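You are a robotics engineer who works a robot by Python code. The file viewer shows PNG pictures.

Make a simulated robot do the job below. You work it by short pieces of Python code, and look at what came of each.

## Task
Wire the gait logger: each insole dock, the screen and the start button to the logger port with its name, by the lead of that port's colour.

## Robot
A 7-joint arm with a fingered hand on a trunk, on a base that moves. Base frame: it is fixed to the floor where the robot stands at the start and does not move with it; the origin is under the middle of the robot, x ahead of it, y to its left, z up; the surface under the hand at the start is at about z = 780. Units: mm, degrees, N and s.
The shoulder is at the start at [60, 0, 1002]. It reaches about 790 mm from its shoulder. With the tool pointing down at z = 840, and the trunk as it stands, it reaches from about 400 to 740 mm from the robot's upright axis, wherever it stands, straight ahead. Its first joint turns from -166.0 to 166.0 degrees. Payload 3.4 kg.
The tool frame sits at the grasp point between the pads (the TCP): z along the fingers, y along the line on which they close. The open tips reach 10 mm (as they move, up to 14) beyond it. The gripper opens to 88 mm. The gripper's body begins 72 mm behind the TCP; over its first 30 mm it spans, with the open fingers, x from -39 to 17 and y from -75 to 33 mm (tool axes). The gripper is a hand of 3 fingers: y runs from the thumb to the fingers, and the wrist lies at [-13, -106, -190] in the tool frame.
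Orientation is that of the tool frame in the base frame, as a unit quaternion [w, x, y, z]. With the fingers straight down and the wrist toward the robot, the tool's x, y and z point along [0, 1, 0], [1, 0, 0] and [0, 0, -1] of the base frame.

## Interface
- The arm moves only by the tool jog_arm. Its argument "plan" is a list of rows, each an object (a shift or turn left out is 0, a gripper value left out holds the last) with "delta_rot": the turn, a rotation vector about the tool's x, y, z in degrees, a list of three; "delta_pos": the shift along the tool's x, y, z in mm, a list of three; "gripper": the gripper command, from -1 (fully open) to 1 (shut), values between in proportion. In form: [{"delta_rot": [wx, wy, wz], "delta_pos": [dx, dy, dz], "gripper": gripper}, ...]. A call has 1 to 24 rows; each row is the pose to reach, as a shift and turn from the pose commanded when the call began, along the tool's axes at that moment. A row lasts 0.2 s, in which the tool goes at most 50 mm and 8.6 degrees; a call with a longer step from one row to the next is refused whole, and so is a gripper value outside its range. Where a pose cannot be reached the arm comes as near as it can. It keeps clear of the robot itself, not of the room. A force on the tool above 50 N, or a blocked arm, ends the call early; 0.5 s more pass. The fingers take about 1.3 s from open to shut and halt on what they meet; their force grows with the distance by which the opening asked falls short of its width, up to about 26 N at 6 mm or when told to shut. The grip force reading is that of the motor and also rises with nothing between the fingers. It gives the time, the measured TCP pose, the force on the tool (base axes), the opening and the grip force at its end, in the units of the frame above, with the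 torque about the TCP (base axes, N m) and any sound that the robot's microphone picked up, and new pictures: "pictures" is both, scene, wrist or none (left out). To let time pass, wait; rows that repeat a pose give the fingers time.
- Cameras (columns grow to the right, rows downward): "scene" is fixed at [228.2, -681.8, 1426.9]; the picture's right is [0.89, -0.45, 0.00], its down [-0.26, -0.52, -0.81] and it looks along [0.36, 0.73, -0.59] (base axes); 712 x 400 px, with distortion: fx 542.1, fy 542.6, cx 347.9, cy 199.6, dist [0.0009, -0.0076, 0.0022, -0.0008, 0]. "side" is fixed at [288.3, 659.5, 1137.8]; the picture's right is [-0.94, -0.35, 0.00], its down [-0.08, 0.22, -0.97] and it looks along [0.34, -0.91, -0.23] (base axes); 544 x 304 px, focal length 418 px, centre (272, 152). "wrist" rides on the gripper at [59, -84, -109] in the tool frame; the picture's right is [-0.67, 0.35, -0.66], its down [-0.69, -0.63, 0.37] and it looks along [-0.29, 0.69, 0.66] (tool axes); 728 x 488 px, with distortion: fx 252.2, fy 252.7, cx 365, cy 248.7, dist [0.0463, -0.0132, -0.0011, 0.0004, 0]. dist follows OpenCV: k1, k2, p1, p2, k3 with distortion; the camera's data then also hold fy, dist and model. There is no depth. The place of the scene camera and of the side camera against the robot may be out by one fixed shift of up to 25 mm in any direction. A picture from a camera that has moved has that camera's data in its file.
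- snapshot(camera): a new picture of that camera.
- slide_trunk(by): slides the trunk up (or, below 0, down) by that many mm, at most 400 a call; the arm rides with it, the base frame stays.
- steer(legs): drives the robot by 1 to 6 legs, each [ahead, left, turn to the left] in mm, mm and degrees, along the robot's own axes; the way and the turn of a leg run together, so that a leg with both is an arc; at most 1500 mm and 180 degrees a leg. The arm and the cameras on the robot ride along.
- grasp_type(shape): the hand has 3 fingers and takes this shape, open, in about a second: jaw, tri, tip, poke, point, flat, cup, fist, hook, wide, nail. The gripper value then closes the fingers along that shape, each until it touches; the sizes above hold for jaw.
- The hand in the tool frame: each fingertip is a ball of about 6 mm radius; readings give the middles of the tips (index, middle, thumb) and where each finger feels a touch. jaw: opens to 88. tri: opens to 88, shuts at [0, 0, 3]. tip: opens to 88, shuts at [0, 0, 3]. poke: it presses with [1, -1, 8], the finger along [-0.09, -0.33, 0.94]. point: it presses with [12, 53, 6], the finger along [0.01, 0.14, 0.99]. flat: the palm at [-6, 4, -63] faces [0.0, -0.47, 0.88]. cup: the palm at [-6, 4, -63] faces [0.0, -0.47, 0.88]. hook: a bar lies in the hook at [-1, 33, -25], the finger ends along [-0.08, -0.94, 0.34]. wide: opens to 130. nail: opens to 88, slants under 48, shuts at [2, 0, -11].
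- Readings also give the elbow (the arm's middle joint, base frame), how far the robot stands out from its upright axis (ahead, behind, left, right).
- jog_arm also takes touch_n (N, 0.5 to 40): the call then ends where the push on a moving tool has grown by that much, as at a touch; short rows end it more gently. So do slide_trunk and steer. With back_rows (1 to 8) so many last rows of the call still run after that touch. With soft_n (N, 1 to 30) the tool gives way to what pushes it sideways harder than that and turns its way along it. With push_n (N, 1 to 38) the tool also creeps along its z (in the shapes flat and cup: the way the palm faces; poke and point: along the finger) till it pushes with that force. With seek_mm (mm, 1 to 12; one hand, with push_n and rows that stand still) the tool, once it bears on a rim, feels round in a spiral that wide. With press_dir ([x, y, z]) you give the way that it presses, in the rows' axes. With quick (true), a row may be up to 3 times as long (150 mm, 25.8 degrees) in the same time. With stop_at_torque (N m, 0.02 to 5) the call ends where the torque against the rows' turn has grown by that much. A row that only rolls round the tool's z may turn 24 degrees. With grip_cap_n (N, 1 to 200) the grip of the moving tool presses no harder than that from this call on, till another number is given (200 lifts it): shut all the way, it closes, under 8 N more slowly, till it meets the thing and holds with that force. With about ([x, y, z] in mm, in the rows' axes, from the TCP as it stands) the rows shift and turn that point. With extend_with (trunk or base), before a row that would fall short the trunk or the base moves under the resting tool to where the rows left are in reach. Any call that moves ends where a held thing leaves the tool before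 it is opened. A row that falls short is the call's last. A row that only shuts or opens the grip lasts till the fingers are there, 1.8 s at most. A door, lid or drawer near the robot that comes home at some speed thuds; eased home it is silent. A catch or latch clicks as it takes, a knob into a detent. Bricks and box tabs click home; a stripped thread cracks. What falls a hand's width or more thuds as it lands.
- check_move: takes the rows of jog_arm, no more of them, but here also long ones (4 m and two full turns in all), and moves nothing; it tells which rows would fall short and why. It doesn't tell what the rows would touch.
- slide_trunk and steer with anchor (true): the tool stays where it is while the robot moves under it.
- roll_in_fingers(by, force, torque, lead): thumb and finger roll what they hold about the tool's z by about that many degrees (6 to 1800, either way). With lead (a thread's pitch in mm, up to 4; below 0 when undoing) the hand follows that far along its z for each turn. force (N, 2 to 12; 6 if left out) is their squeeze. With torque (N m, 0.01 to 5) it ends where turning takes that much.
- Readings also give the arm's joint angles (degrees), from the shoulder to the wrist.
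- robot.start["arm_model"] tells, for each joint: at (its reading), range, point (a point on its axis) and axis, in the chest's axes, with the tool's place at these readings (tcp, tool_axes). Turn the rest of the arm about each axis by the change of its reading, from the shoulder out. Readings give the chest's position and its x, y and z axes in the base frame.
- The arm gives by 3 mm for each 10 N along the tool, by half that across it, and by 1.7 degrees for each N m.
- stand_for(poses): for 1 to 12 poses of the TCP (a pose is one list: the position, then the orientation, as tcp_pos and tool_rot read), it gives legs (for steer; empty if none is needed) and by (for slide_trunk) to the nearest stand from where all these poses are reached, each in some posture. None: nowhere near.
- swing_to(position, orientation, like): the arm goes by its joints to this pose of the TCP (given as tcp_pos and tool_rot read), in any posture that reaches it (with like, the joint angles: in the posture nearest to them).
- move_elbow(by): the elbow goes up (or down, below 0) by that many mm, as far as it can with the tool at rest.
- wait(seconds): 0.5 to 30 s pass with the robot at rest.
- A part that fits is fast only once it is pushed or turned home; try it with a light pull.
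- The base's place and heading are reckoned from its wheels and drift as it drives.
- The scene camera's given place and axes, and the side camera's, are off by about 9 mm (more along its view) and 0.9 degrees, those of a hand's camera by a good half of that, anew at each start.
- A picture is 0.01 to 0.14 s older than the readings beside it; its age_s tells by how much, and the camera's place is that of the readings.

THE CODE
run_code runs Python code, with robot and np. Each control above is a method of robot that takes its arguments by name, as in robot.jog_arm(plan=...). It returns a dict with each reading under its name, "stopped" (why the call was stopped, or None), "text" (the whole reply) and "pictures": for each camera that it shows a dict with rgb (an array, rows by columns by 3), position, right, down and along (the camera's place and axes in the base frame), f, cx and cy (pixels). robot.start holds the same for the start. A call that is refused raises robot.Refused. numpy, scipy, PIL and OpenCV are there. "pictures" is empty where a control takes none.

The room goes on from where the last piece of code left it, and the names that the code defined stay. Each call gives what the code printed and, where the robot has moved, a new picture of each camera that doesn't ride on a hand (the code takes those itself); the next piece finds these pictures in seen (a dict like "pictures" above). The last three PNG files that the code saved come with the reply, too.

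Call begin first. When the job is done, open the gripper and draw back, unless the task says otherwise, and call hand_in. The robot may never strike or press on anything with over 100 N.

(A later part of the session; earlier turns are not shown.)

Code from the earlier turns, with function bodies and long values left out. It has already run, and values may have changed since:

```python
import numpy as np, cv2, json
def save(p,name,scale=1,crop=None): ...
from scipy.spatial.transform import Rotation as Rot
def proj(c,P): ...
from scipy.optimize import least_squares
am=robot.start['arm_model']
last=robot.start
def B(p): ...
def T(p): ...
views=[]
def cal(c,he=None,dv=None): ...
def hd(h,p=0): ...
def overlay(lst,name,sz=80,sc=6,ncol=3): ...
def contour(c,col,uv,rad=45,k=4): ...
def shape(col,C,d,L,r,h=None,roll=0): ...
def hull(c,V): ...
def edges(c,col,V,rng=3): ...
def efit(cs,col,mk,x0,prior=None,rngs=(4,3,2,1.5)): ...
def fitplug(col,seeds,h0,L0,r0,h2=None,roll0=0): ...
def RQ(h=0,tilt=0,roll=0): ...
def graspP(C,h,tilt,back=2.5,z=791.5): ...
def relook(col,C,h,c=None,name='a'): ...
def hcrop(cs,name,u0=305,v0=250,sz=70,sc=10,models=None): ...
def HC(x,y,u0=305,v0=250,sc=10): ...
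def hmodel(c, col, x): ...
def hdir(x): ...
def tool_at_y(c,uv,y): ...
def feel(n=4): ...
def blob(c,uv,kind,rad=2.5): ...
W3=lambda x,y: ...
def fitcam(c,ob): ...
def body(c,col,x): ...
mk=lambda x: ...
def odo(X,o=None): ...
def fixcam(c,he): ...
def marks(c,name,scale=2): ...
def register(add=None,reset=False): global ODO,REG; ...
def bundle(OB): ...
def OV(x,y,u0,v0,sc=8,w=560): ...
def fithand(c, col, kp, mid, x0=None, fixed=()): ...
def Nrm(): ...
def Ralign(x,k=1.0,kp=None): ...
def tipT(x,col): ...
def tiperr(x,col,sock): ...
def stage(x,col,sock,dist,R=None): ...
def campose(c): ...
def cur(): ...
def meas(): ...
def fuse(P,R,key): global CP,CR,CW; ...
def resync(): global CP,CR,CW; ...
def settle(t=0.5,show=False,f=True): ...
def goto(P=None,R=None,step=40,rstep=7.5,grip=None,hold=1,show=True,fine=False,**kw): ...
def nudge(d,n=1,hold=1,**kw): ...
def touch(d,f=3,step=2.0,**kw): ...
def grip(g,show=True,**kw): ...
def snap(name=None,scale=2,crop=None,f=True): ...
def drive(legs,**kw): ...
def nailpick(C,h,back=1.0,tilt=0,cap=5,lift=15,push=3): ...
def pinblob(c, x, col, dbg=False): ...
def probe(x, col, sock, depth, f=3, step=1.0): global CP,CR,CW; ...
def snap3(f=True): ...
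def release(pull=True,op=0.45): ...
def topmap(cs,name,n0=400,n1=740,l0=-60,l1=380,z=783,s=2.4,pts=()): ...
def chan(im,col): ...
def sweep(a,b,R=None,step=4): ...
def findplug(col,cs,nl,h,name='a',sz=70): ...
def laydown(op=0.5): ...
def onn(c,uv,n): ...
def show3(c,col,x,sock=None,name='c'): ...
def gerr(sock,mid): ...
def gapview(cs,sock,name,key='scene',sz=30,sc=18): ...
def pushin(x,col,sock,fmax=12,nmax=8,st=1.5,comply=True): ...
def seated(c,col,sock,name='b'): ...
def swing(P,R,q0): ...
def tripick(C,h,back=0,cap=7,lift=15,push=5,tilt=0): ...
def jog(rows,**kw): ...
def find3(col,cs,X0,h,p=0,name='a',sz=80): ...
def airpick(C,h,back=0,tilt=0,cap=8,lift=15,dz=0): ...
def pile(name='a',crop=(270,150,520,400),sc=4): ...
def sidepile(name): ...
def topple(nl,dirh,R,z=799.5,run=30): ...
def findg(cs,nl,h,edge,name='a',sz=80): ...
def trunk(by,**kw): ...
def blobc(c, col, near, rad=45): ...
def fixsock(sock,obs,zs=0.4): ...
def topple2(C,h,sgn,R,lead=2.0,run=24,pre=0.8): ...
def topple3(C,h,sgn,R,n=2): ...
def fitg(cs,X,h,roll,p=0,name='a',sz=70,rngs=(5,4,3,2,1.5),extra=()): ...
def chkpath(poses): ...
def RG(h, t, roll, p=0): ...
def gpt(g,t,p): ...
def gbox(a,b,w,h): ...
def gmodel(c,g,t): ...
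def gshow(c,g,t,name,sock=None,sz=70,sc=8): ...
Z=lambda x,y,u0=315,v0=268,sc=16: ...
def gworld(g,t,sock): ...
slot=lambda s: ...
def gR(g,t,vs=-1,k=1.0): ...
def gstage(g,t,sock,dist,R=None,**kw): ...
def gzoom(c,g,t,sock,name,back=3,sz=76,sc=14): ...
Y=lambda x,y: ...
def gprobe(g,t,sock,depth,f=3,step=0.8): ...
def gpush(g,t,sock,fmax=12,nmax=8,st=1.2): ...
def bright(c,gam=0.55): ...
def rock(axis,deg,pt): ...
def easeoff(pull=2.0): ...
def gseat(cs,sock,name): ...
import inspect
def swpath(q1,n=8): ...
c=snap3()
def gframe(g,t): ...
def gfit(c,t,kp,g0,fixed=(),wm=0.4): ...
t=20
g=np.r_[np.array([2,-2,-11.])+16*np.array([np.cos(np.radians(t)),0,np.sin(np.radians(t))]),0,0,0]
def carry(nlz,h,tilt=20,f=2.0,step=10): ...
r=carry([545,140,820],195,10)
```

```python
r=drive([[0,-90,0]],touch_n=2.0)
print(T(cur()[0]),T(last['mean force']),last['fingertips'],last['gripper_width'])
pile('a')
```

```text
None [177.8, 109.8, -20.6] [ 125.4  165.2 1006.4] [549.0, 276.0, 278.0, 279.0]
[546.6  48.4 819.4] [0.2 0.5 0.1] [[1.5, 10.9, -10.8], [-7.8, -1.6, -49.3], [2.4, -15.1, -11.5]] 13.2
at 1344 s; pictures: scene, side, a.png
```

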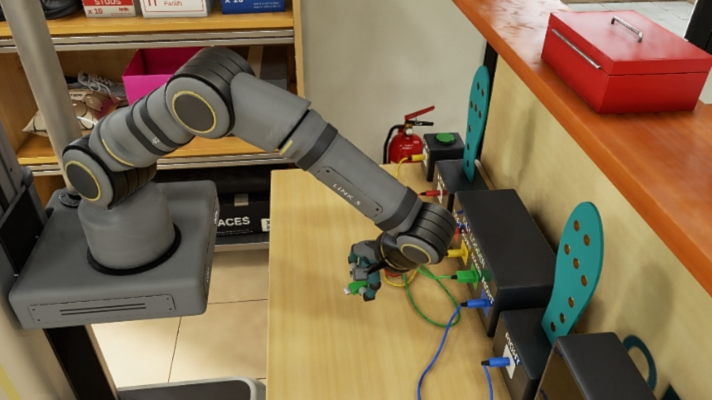

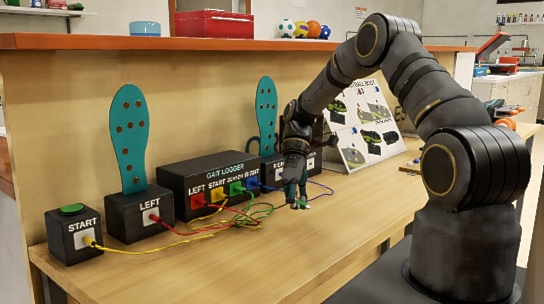

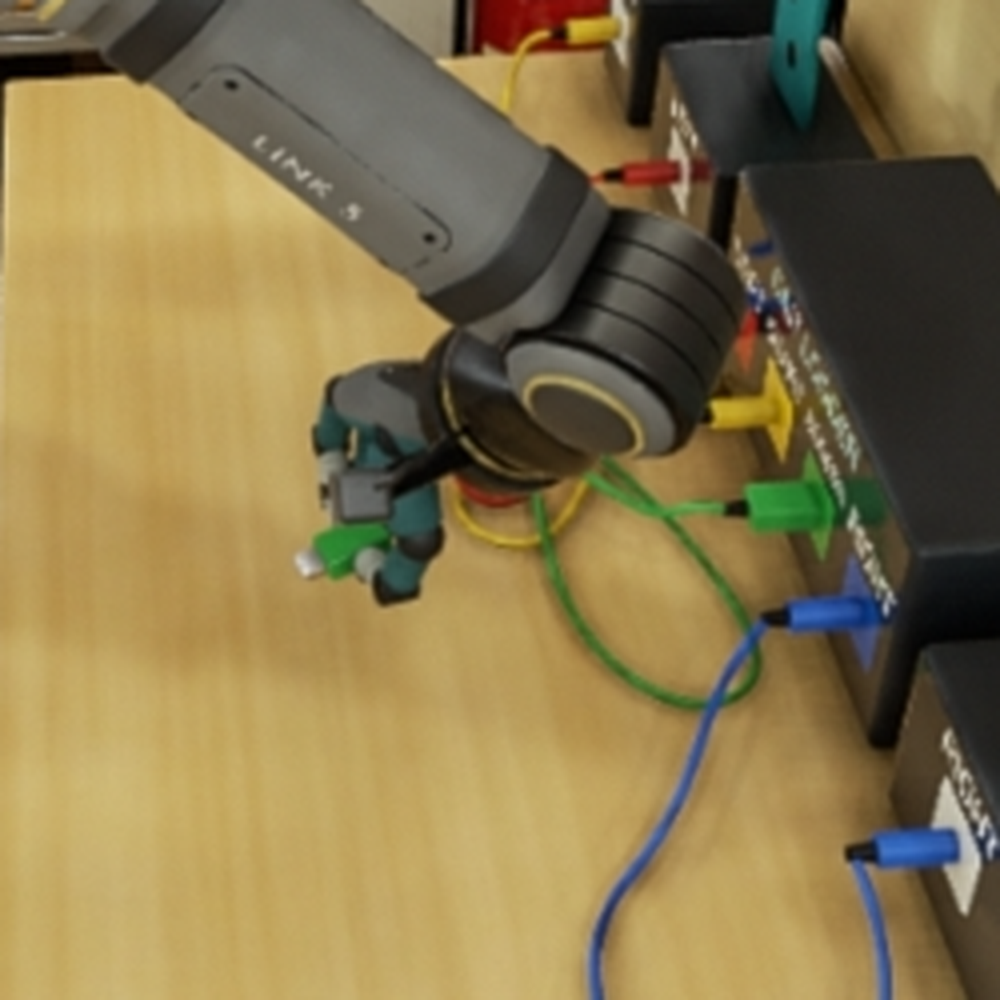

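```python
c=snap3();save(c['side'],'a',6,(150,170,340,260));save(c,'b',2)
```

```text
view 192 [547.1  49.3 819.8]
at 1345 s; pictures: scene, side, a.png, b.png
```

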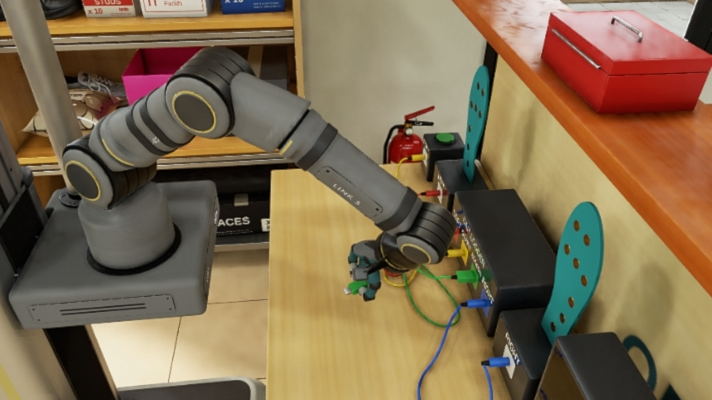

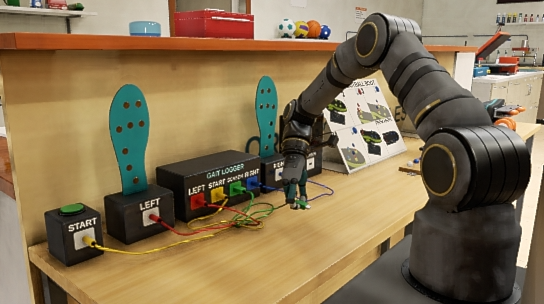

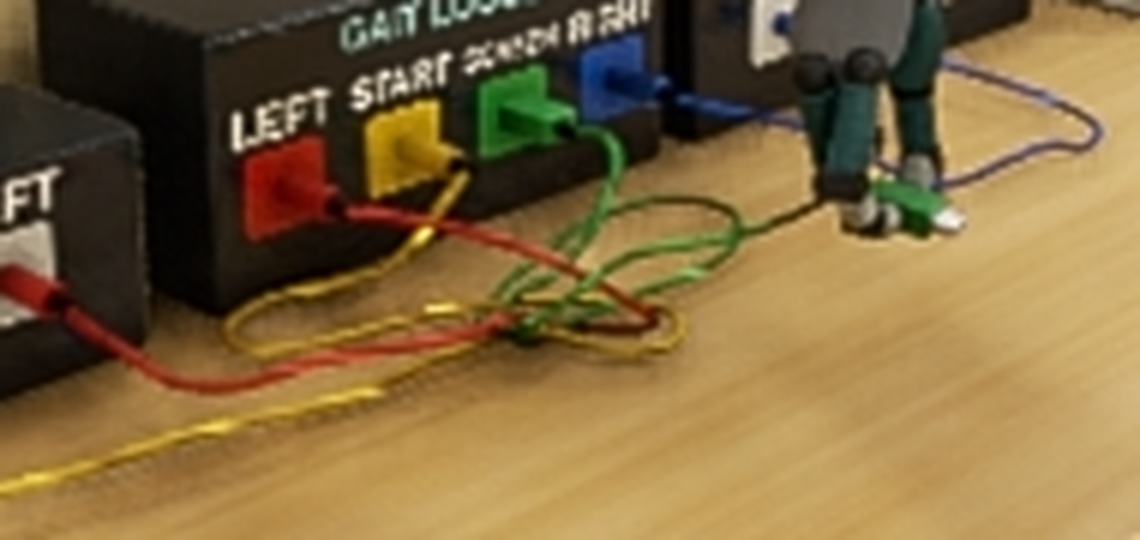

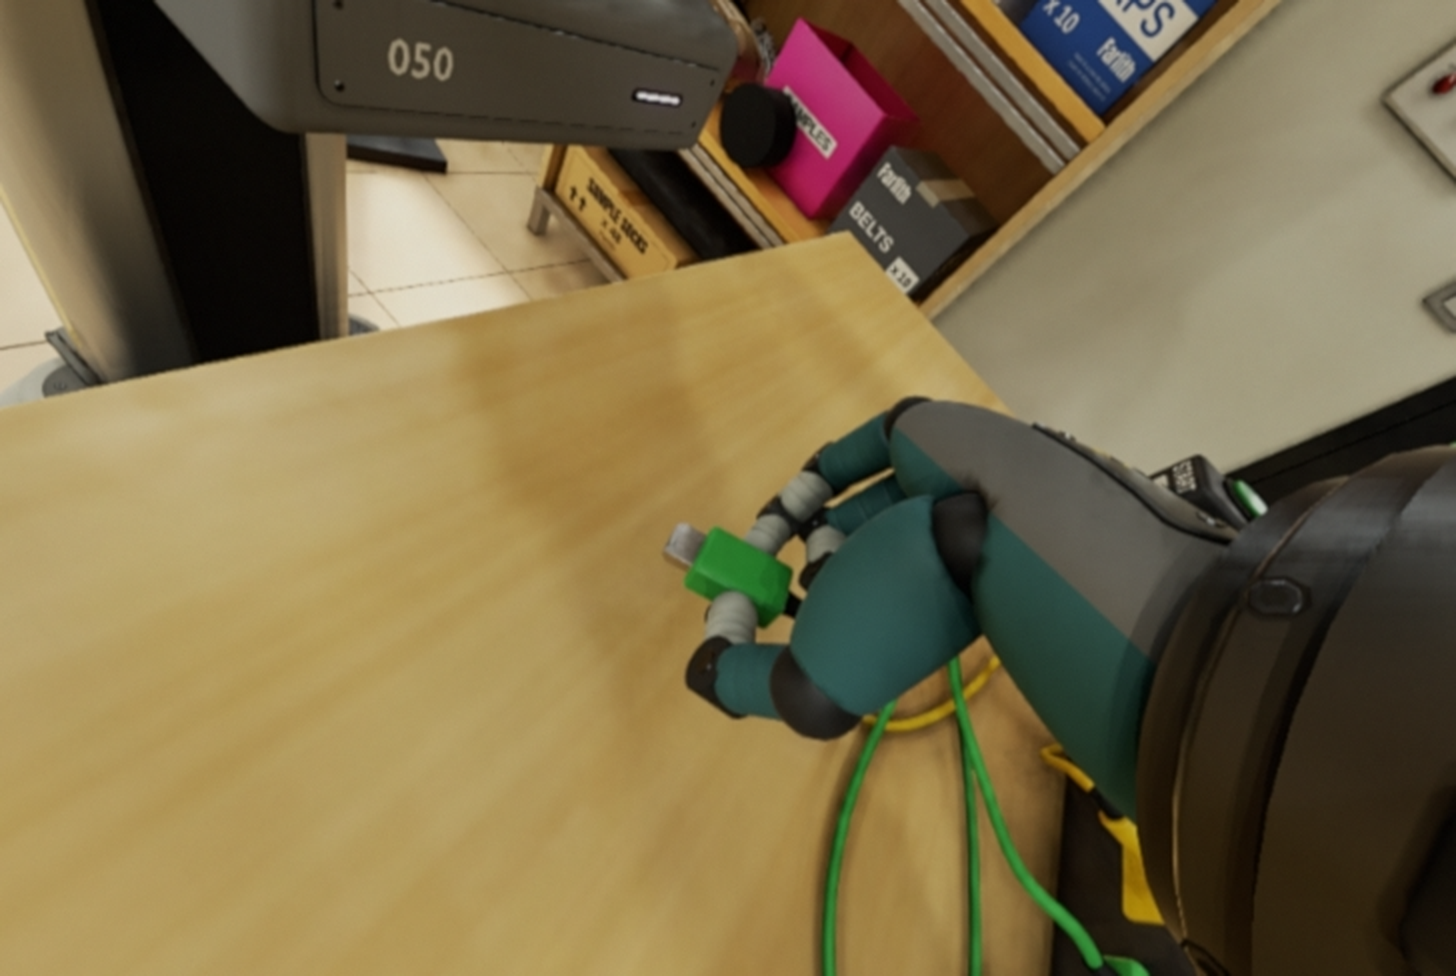

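```python
r=drive([[0,-70,0]],touch_n=2.0)
print(T(cur()[0]),T(last['mean force']),last['fingertips'],last['gripper_width'])
c=snap3();save(c['side'],'a',6,(150,170,340,260));pile('b')
```

```text
None [153.4, 42.1, -20.7] [ 125.7   93.8 1007.4] [549.0, 276.0, 281.0, 271.0]
[548.  -22.8 819.9] [0.3 0.3 0.1] [[0.9, 11.2, -9.4], [-7.8, -1.6, -49.3], [2.1, -15.9, -11.1]] 12.1
view 193 [547.9 -22.5 819.6]
at 1348 s; pictures: scene, side, a.png, b.png
```

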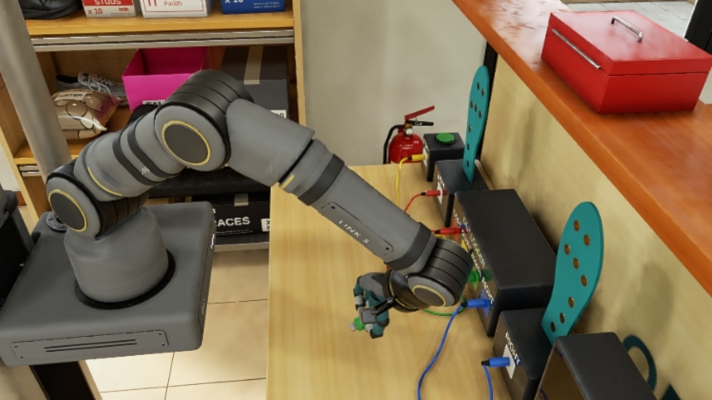

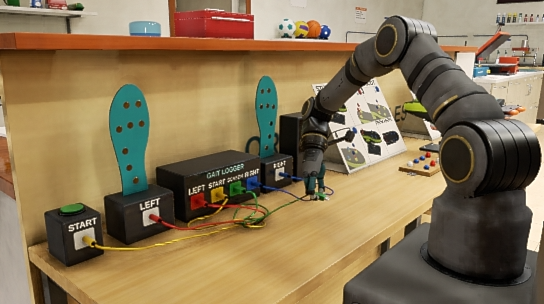

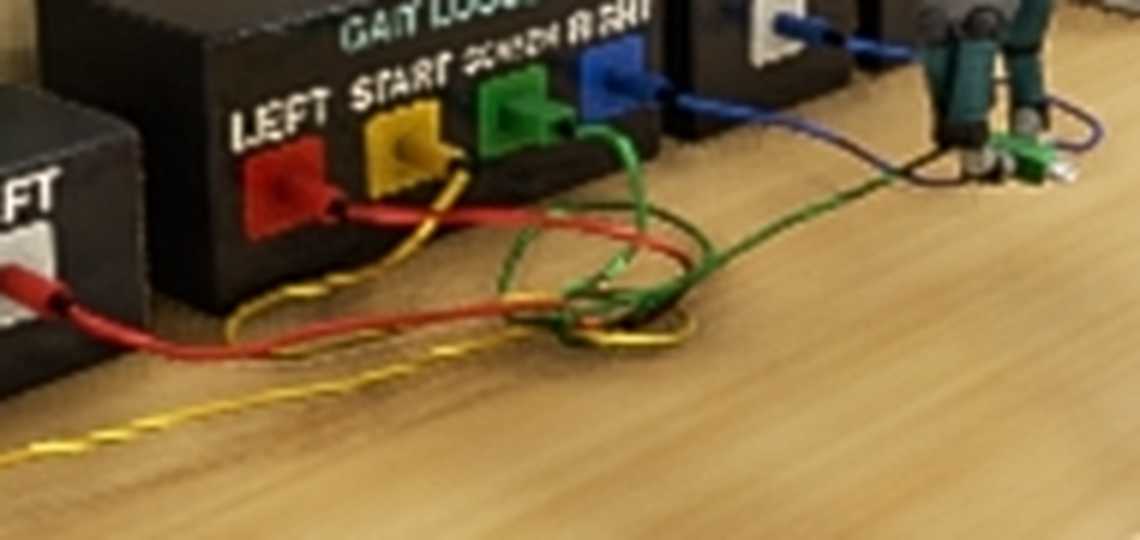

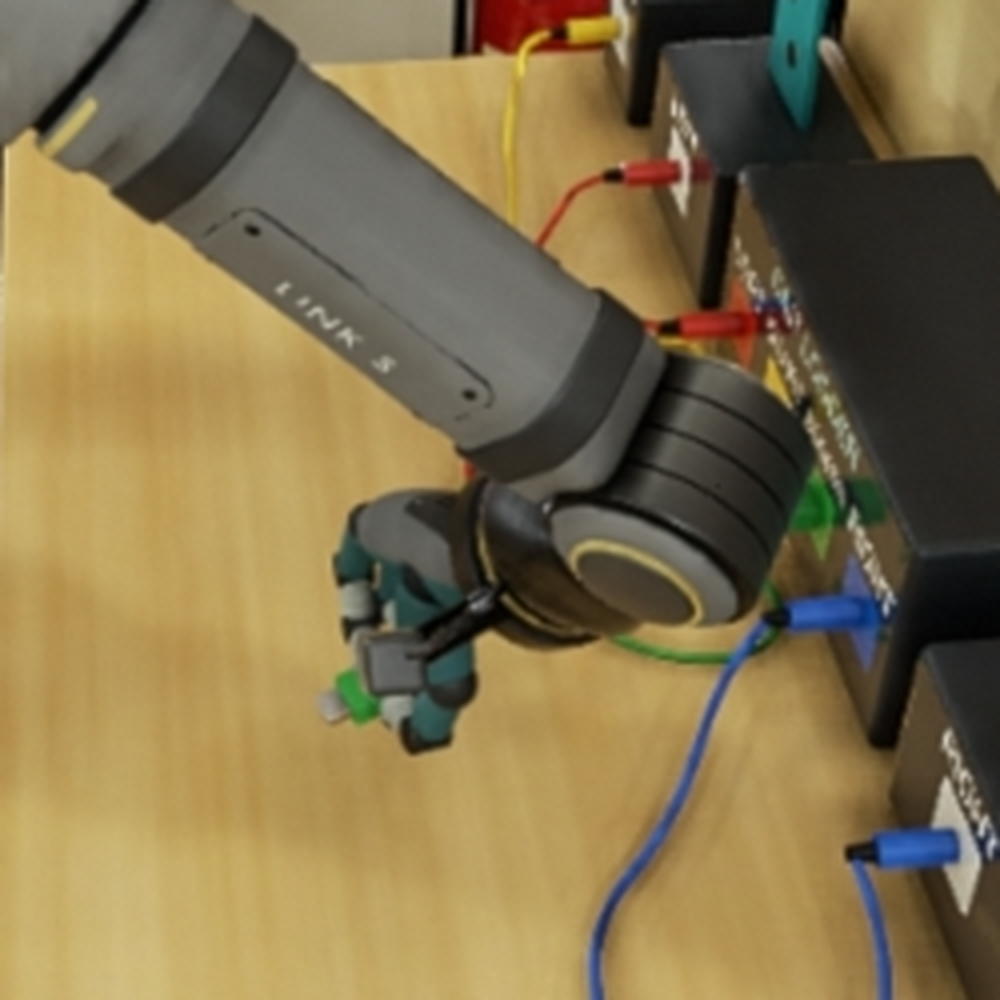

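```python
a=[v['rgb'][230:340,310:420] for v in (views[191],views[192],views[193])]
save(cv2.resize(np.hstack(a),None,fx=4.5,fy=4.5,interpolation=cv2.INTER_CUBIC),'a')
print(last['joint angles'],[j['range'] for j in am['joints']] if 'joints' in am else am.keys(),last.get('touch'))
```

```text
[32.8, 46.3, 10.1, 81.1, 15.5, 84.2, -131.0] dict_keys(['at', 'range', 'point', 'axis', 'slides', 'tcp', 'tool_axes']) [[0.8, 6.7, -9.0], None, [1.9, -11.4, -11.2]]
at 1348 s; pictures: a.png
```

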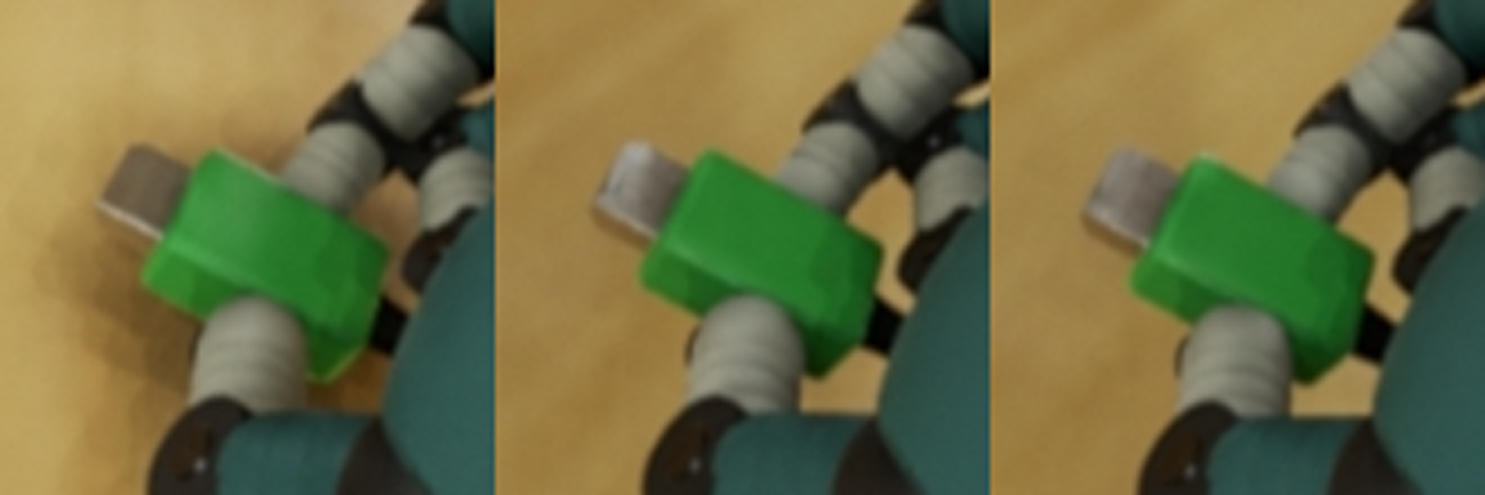

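```python
print(am['range'])
r=carry([545,-22,820],208,8)
r=drive([[0,-70,0]],touch_n=2.0)
print(T(cur()[0]),T(last['mean force']),last['fingertips'],last['gripper_width'])
c=snap3();save(c['side'],'a',5,(70,160,360,270));pile('b')
```

```text
[[-164.0, 164.0], [-84.0, 118.0], [-147.0, 147.0], [2.0, 147.0], [-164.0, 164.0], [-115.0, 115.0], [-172.0, 172.0]]
at [544.2 -22.1 820.6] err 1.0 F [0.1 0.3 0.2] w 12.9 q [31.6, 46.7, 11.6, 80.1, 9.7, 87.2, -139.6]
[[2.6, 11.4, -10.1], [-7.8, -1.6, -49.3], [2.9, -14.8, -11.1]] 12.9
None [122.2, -22.7, -20.6] [ 125.8   24.9 1006.8] [560.0, 276.0, 281.0, 276.0]
[543.3 -91.4 820.3] [ 0.9  0.8 -0.5] [[2.6, 11.4, -10.1], [-7.8, -1.6, -49.3], [2.7, -15.1, -11.2]] 11.4
view 194 [543.5 -90.8 820.8]
at 1353 s; pictures: scene, side, a.png, b.png
```

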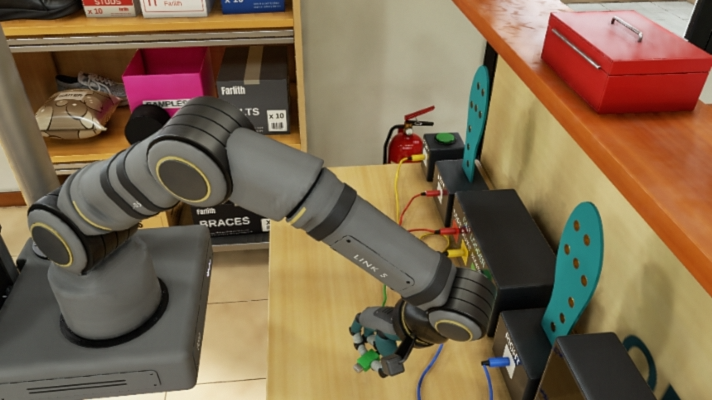

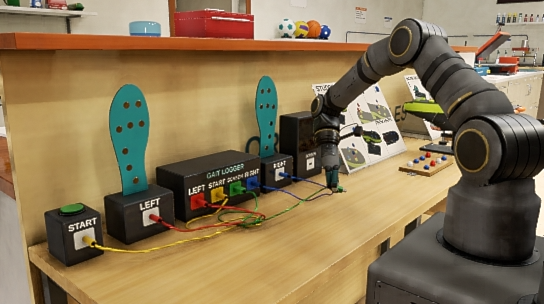

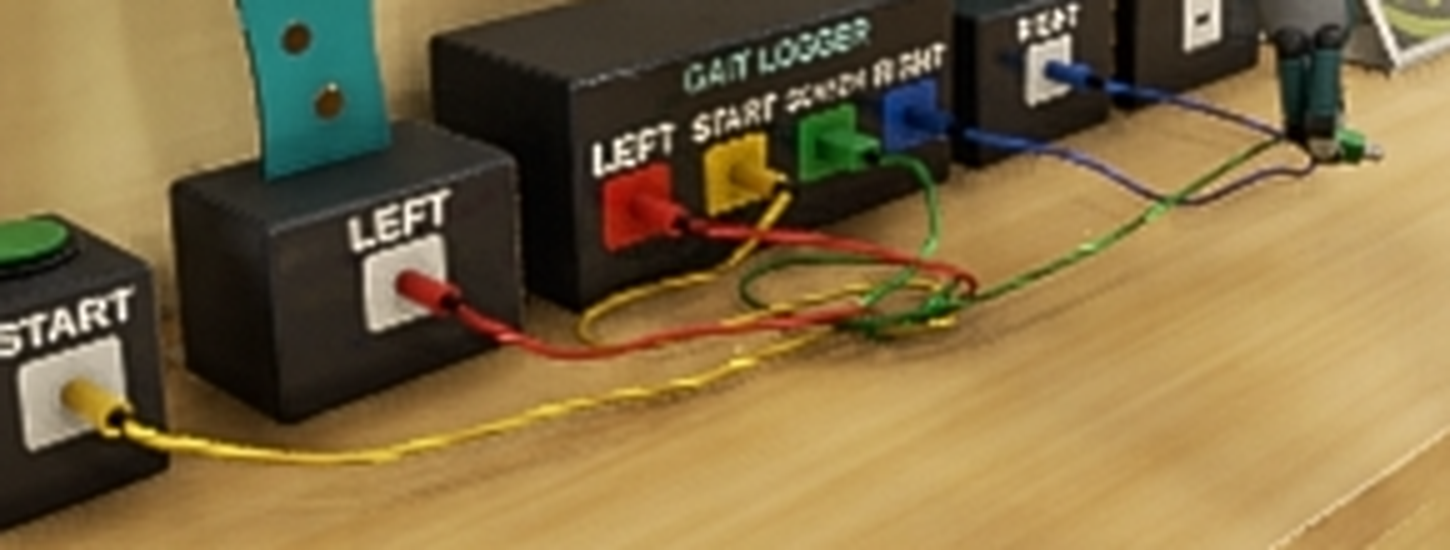

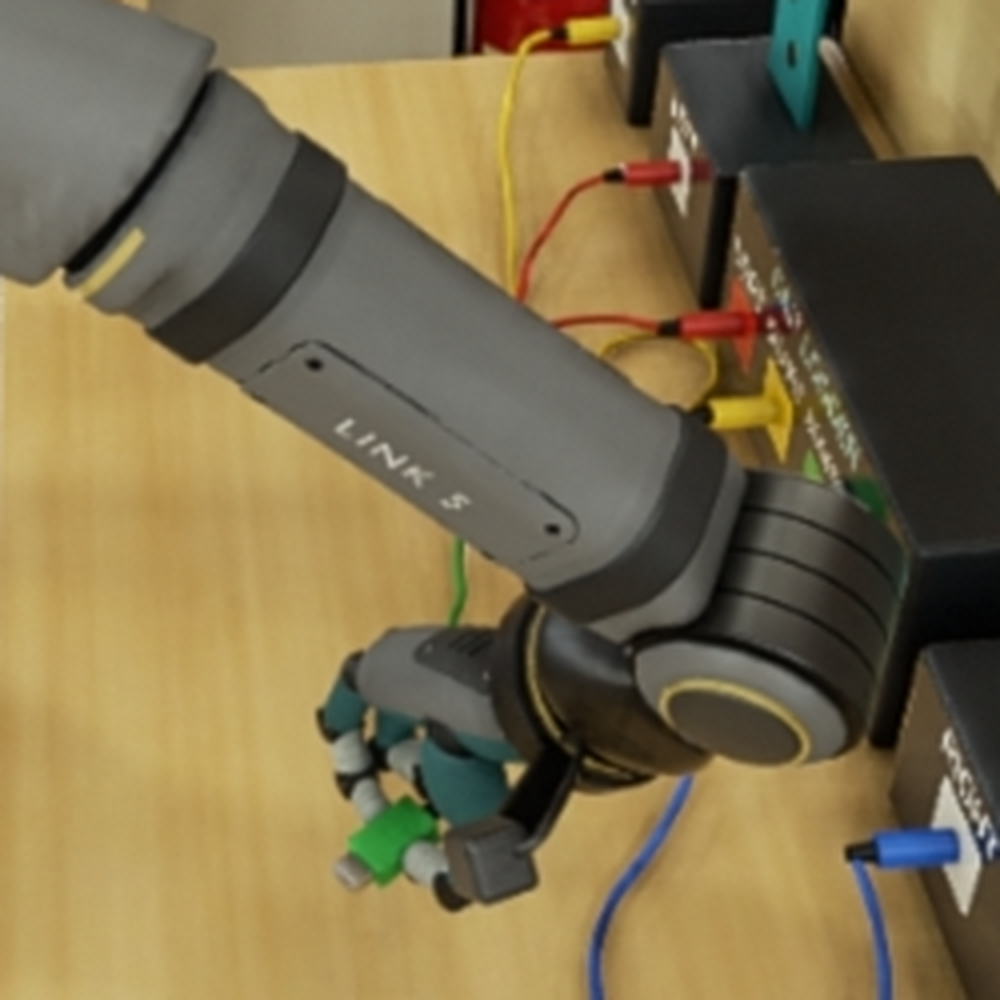

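```python
def pull(d):
    r=drive([[0,-d,0]],touch_n=2.0)
    print(T(cur()[0]),T(last['mean force']),last['fingertips'],last['gripper_width'])
    c=snap3();save(c['side'],'a',5,(70,160,360,270));return c
c=pull(60);pile('b')
```

```text
None [103.4, -80.1, -20.3] [ 125.4  -36.8 1006.8] [560.0, 276.0, 277.0, 281.0]
[ 543.5 -153.1  820.6] [ 0.1  0.2 -0.4] [[2.6, 11.4, -10.1], [-7.8, -1.6, -49.3], [2.7, -15.1, -11.2]] 11.3
view 195 [ 543.7 -152.7  820.9]
at 1356 s; pictures: scene, side, a.png, b.png
```

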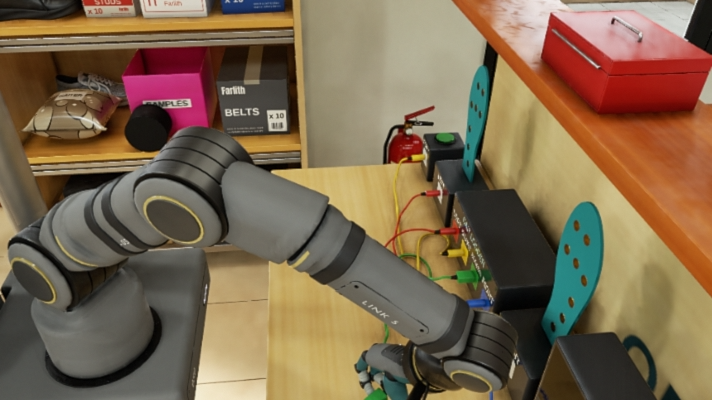

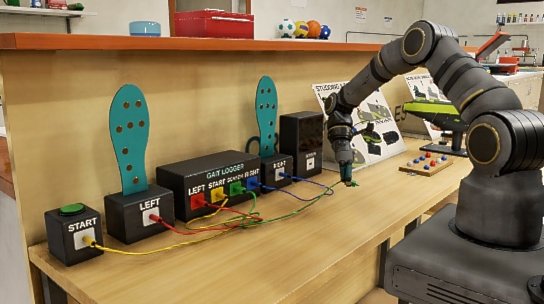

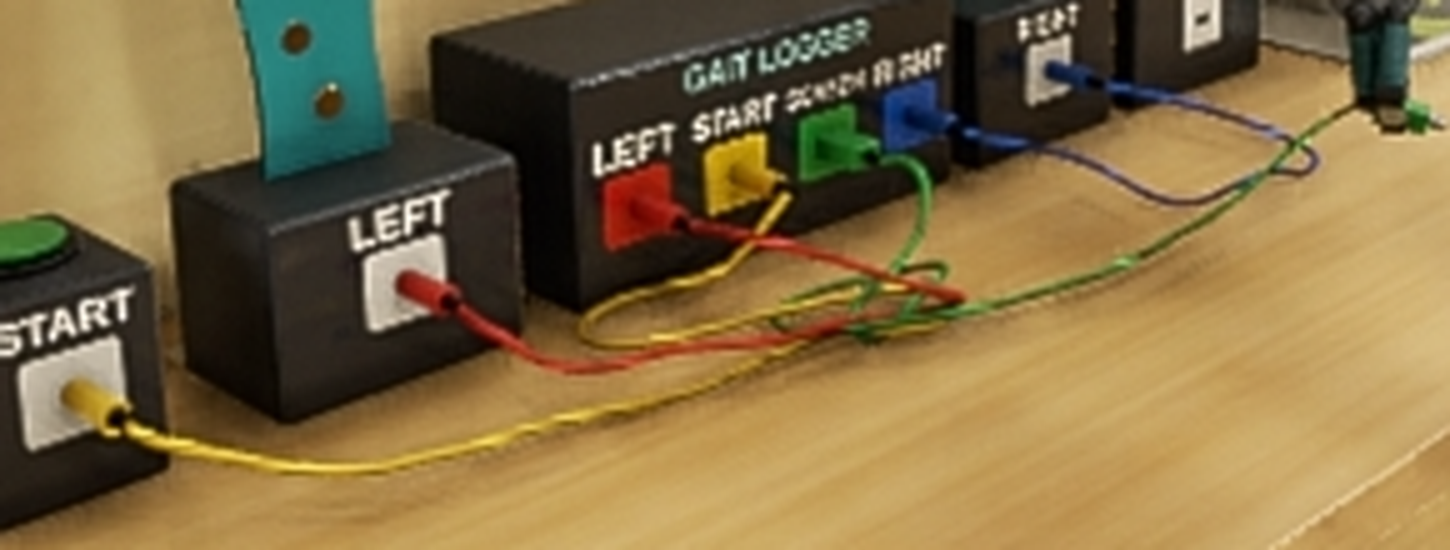

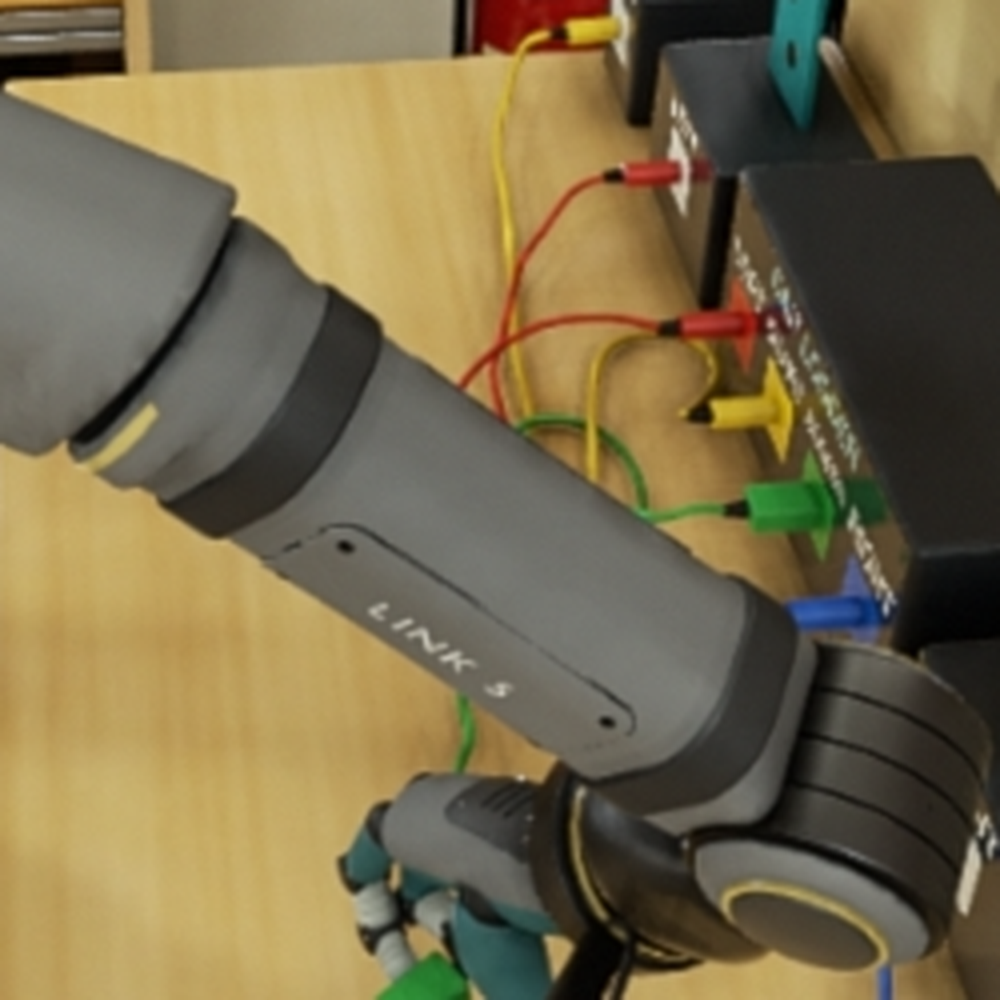

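```python
c=pull(60)
a=[v['rgb'][230:340,310:420] for v in views[-3:]]
save(cv2.resize(np.hstack(a),None,fx=4.5,fy=4.5,interpolation=cv2.INTER_CUBIC),'b');pile('c')
```

```text
None [82.6, -133.2, -20.9] [ 126.   -97.3 1007.5] [560.0, 276.0, 281.0, 268.0]
[ 543.5 -214.   820.4] [ 0.2  0.7 -0.5] [[2.6, 11.4, -10.1], [-7.8, -1.6, -49.3], [2.7, -15.1, -11.2]] 11.3
view 196 [ 542.8 -213.4  820.3]
at 1358 s; pictures: scene, side, a.png, b.png, c.png
```

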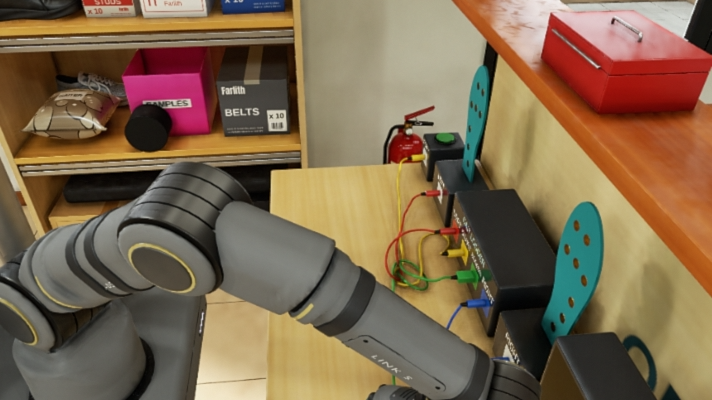

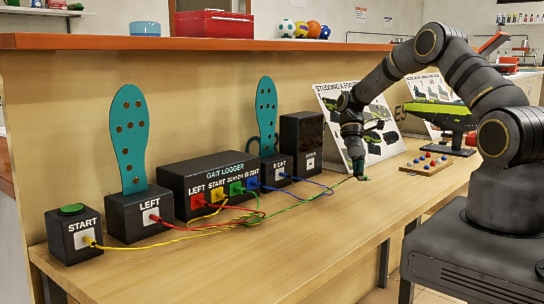

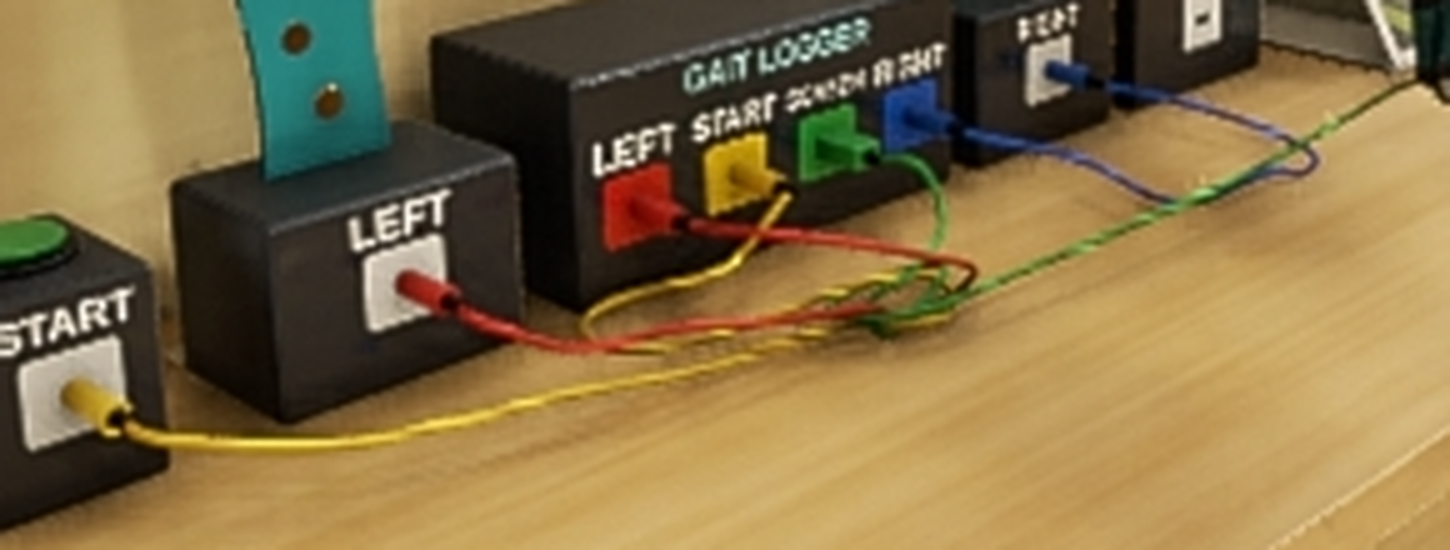

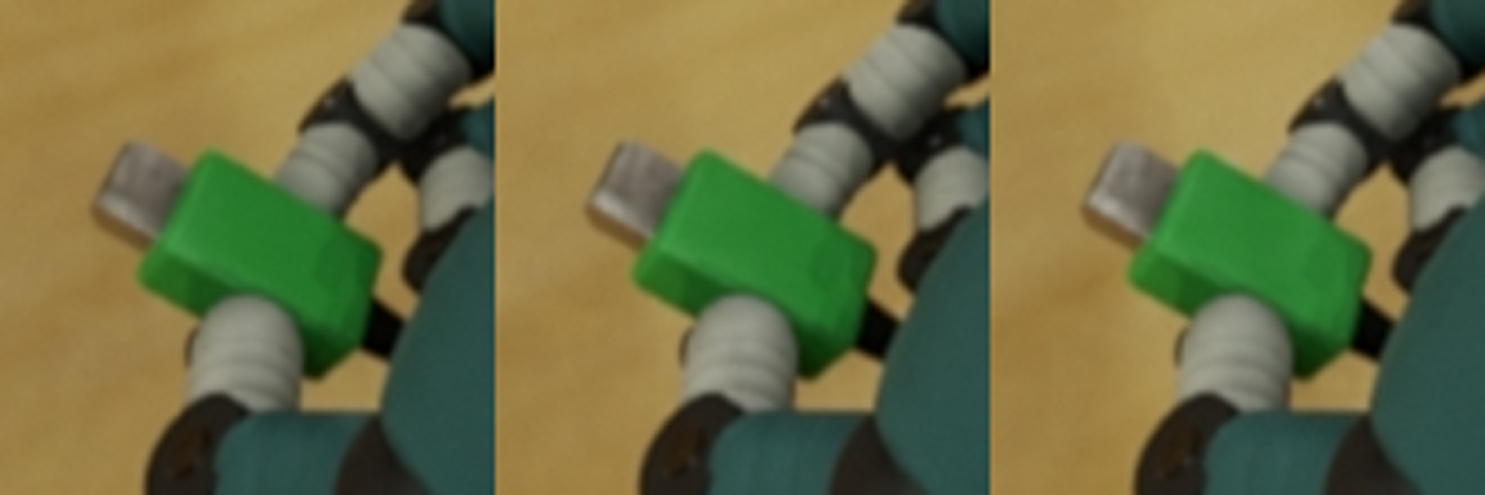

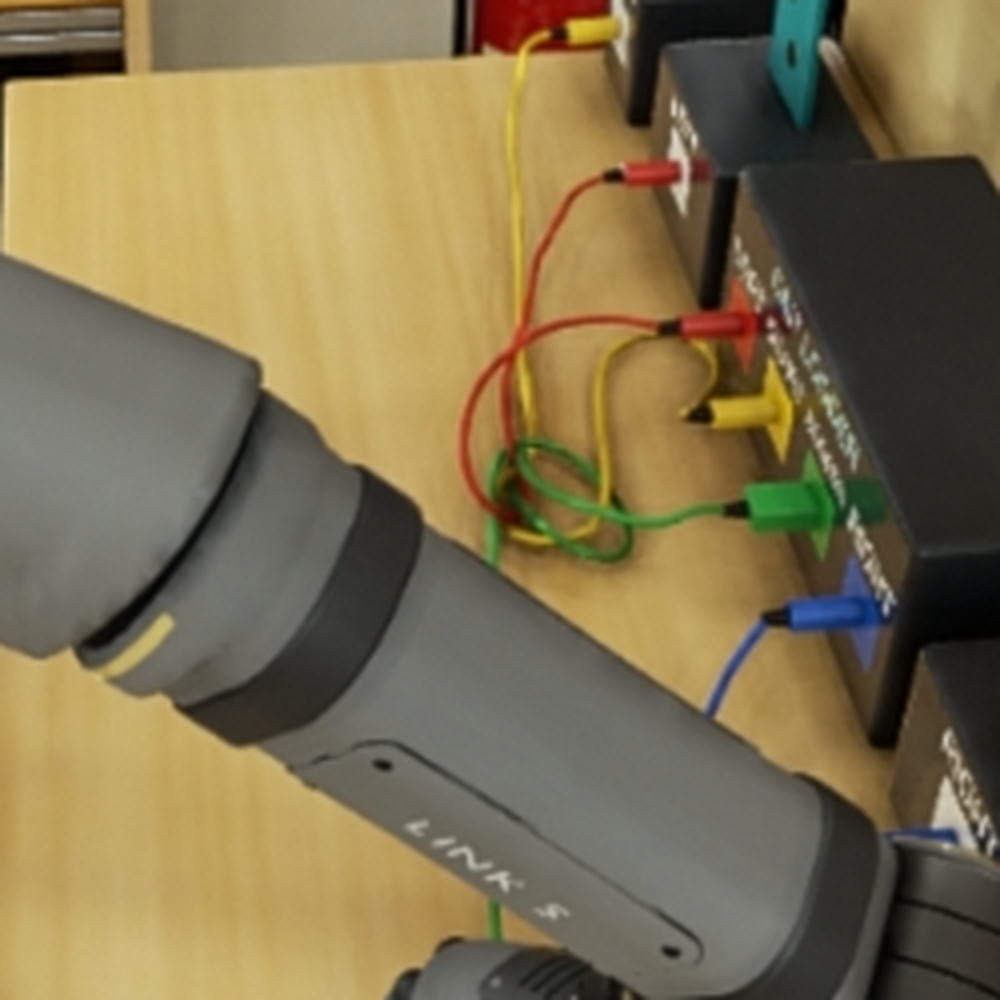

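```python
print(chkpath([(B([535,-260,820]),RQ(208,8)),(B([530,-305,820]),RQ(208,8))]))
r=carry([535,-260,820],208,8,step=5)
c=snap3();save(c['side'],'a',4,(130,100,450,270));pile('b')
```

```text
every row is in reach
fingertips at the last pose, as now bent (base frame): [[384.0, -463.0, 831.0], [402.0, -474.0, 868.0], [388.0, -489.0, 832.0]]
at [ 534.9 -260.2  820.2] err 0.3 F [ 0.6  0.6 -0.4] w 11.3 q [35.4, 49.5, 9.9, 75.0, 7.4, 90.8, -144.0]
[[2.6, 11.4, -10.1], [-7.8, -1.6, -49.3], [2.7, -15.1, -11.2]] 11.3
view 197 [ 534.8 -260.2  820.2]
at 1362 s; pictures: scene, side, a.png, b.png
```

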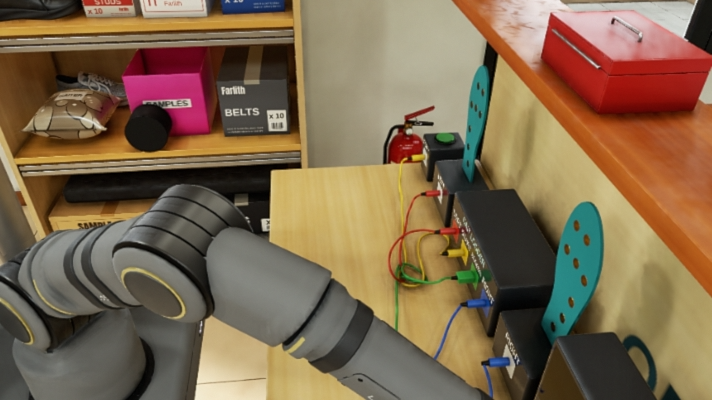

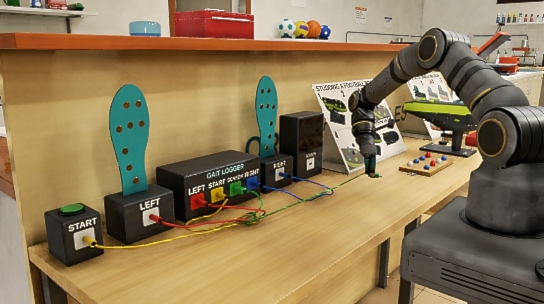

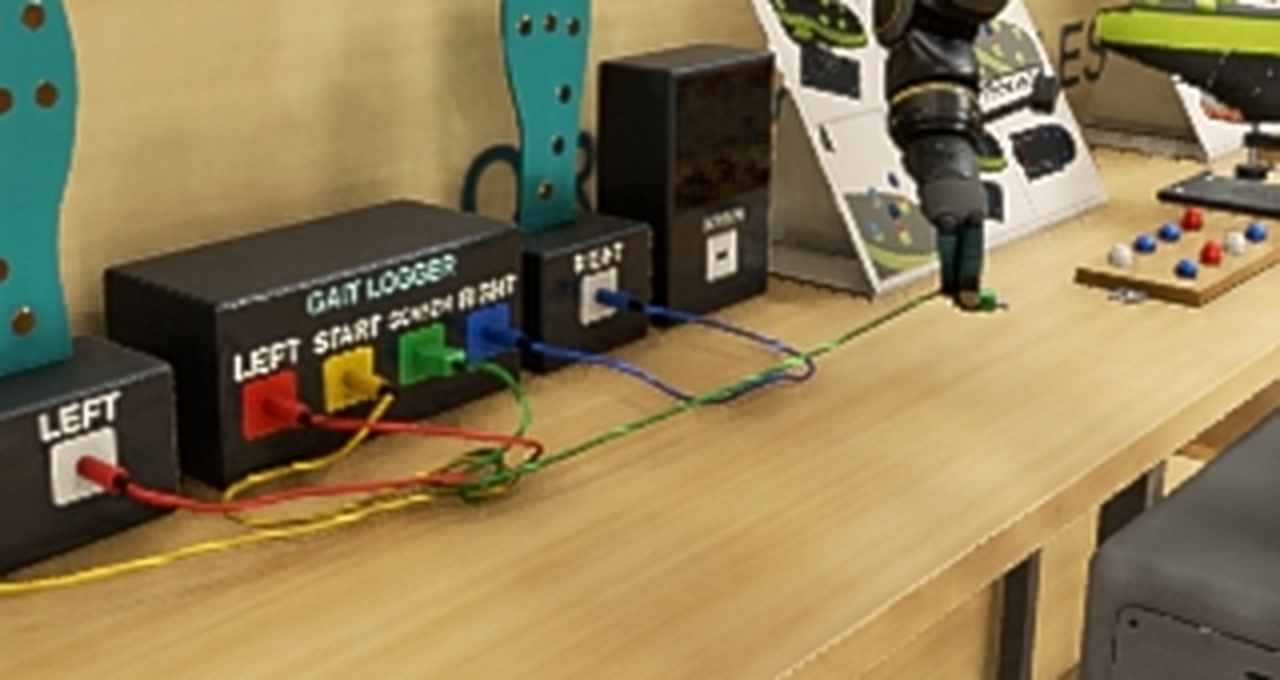

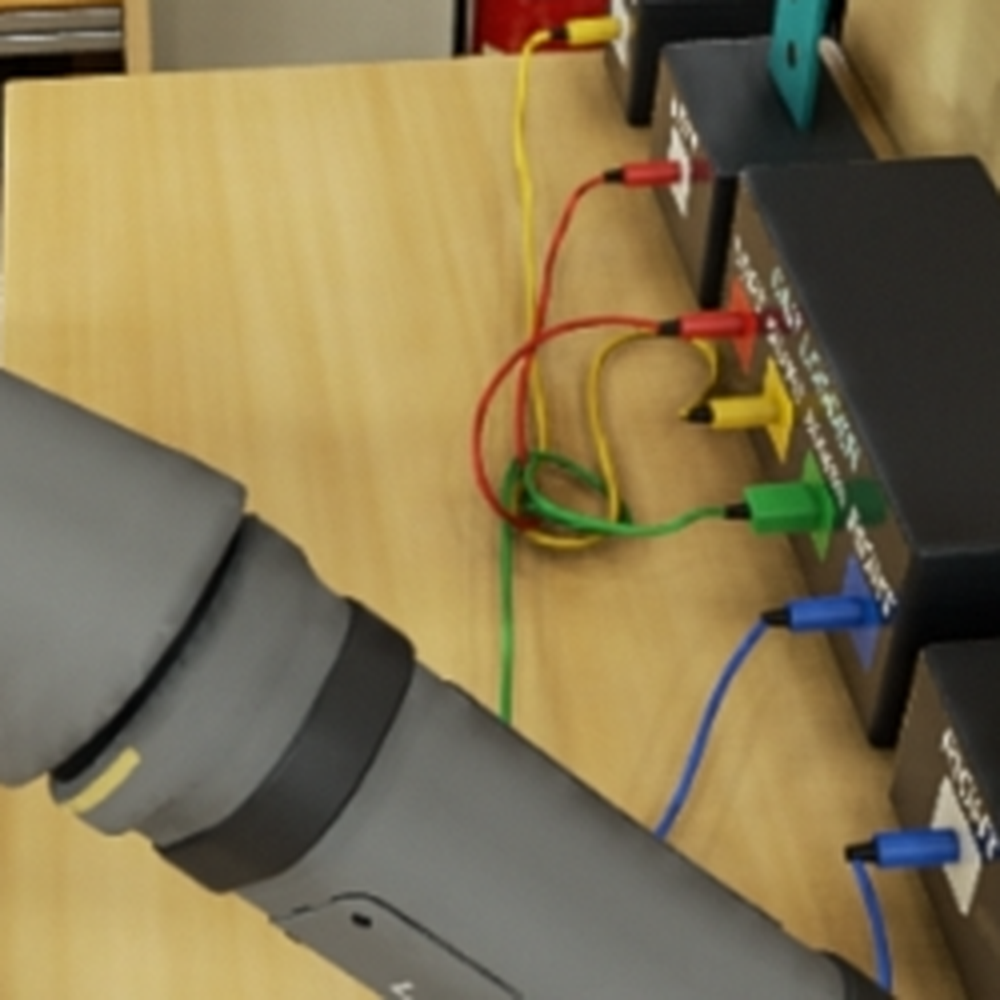

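```python
r=carry([532,-305,820],208,8,step=4,f=1.8)
c=snap3();save(c['side'],'a',4,(70,100,450,270));pile('b')
```

```text
at [ 532.  -304.8  819.7] err 0.3 F [ 0.4  1.3 -0.6] w 11.3 q [38.6, 53.6, 8.6, 67.4, 5.5, 94.8, -147.8]
[[2.6, 11.4, -10.1], [-7.8, -1.6, -49.3], [2.2, -14.6, -11.0]] 11.3
view 198 [ 531.9 -304.5  819.7]
at 1366 s; pictures: scene, side, a.png, b.png
```

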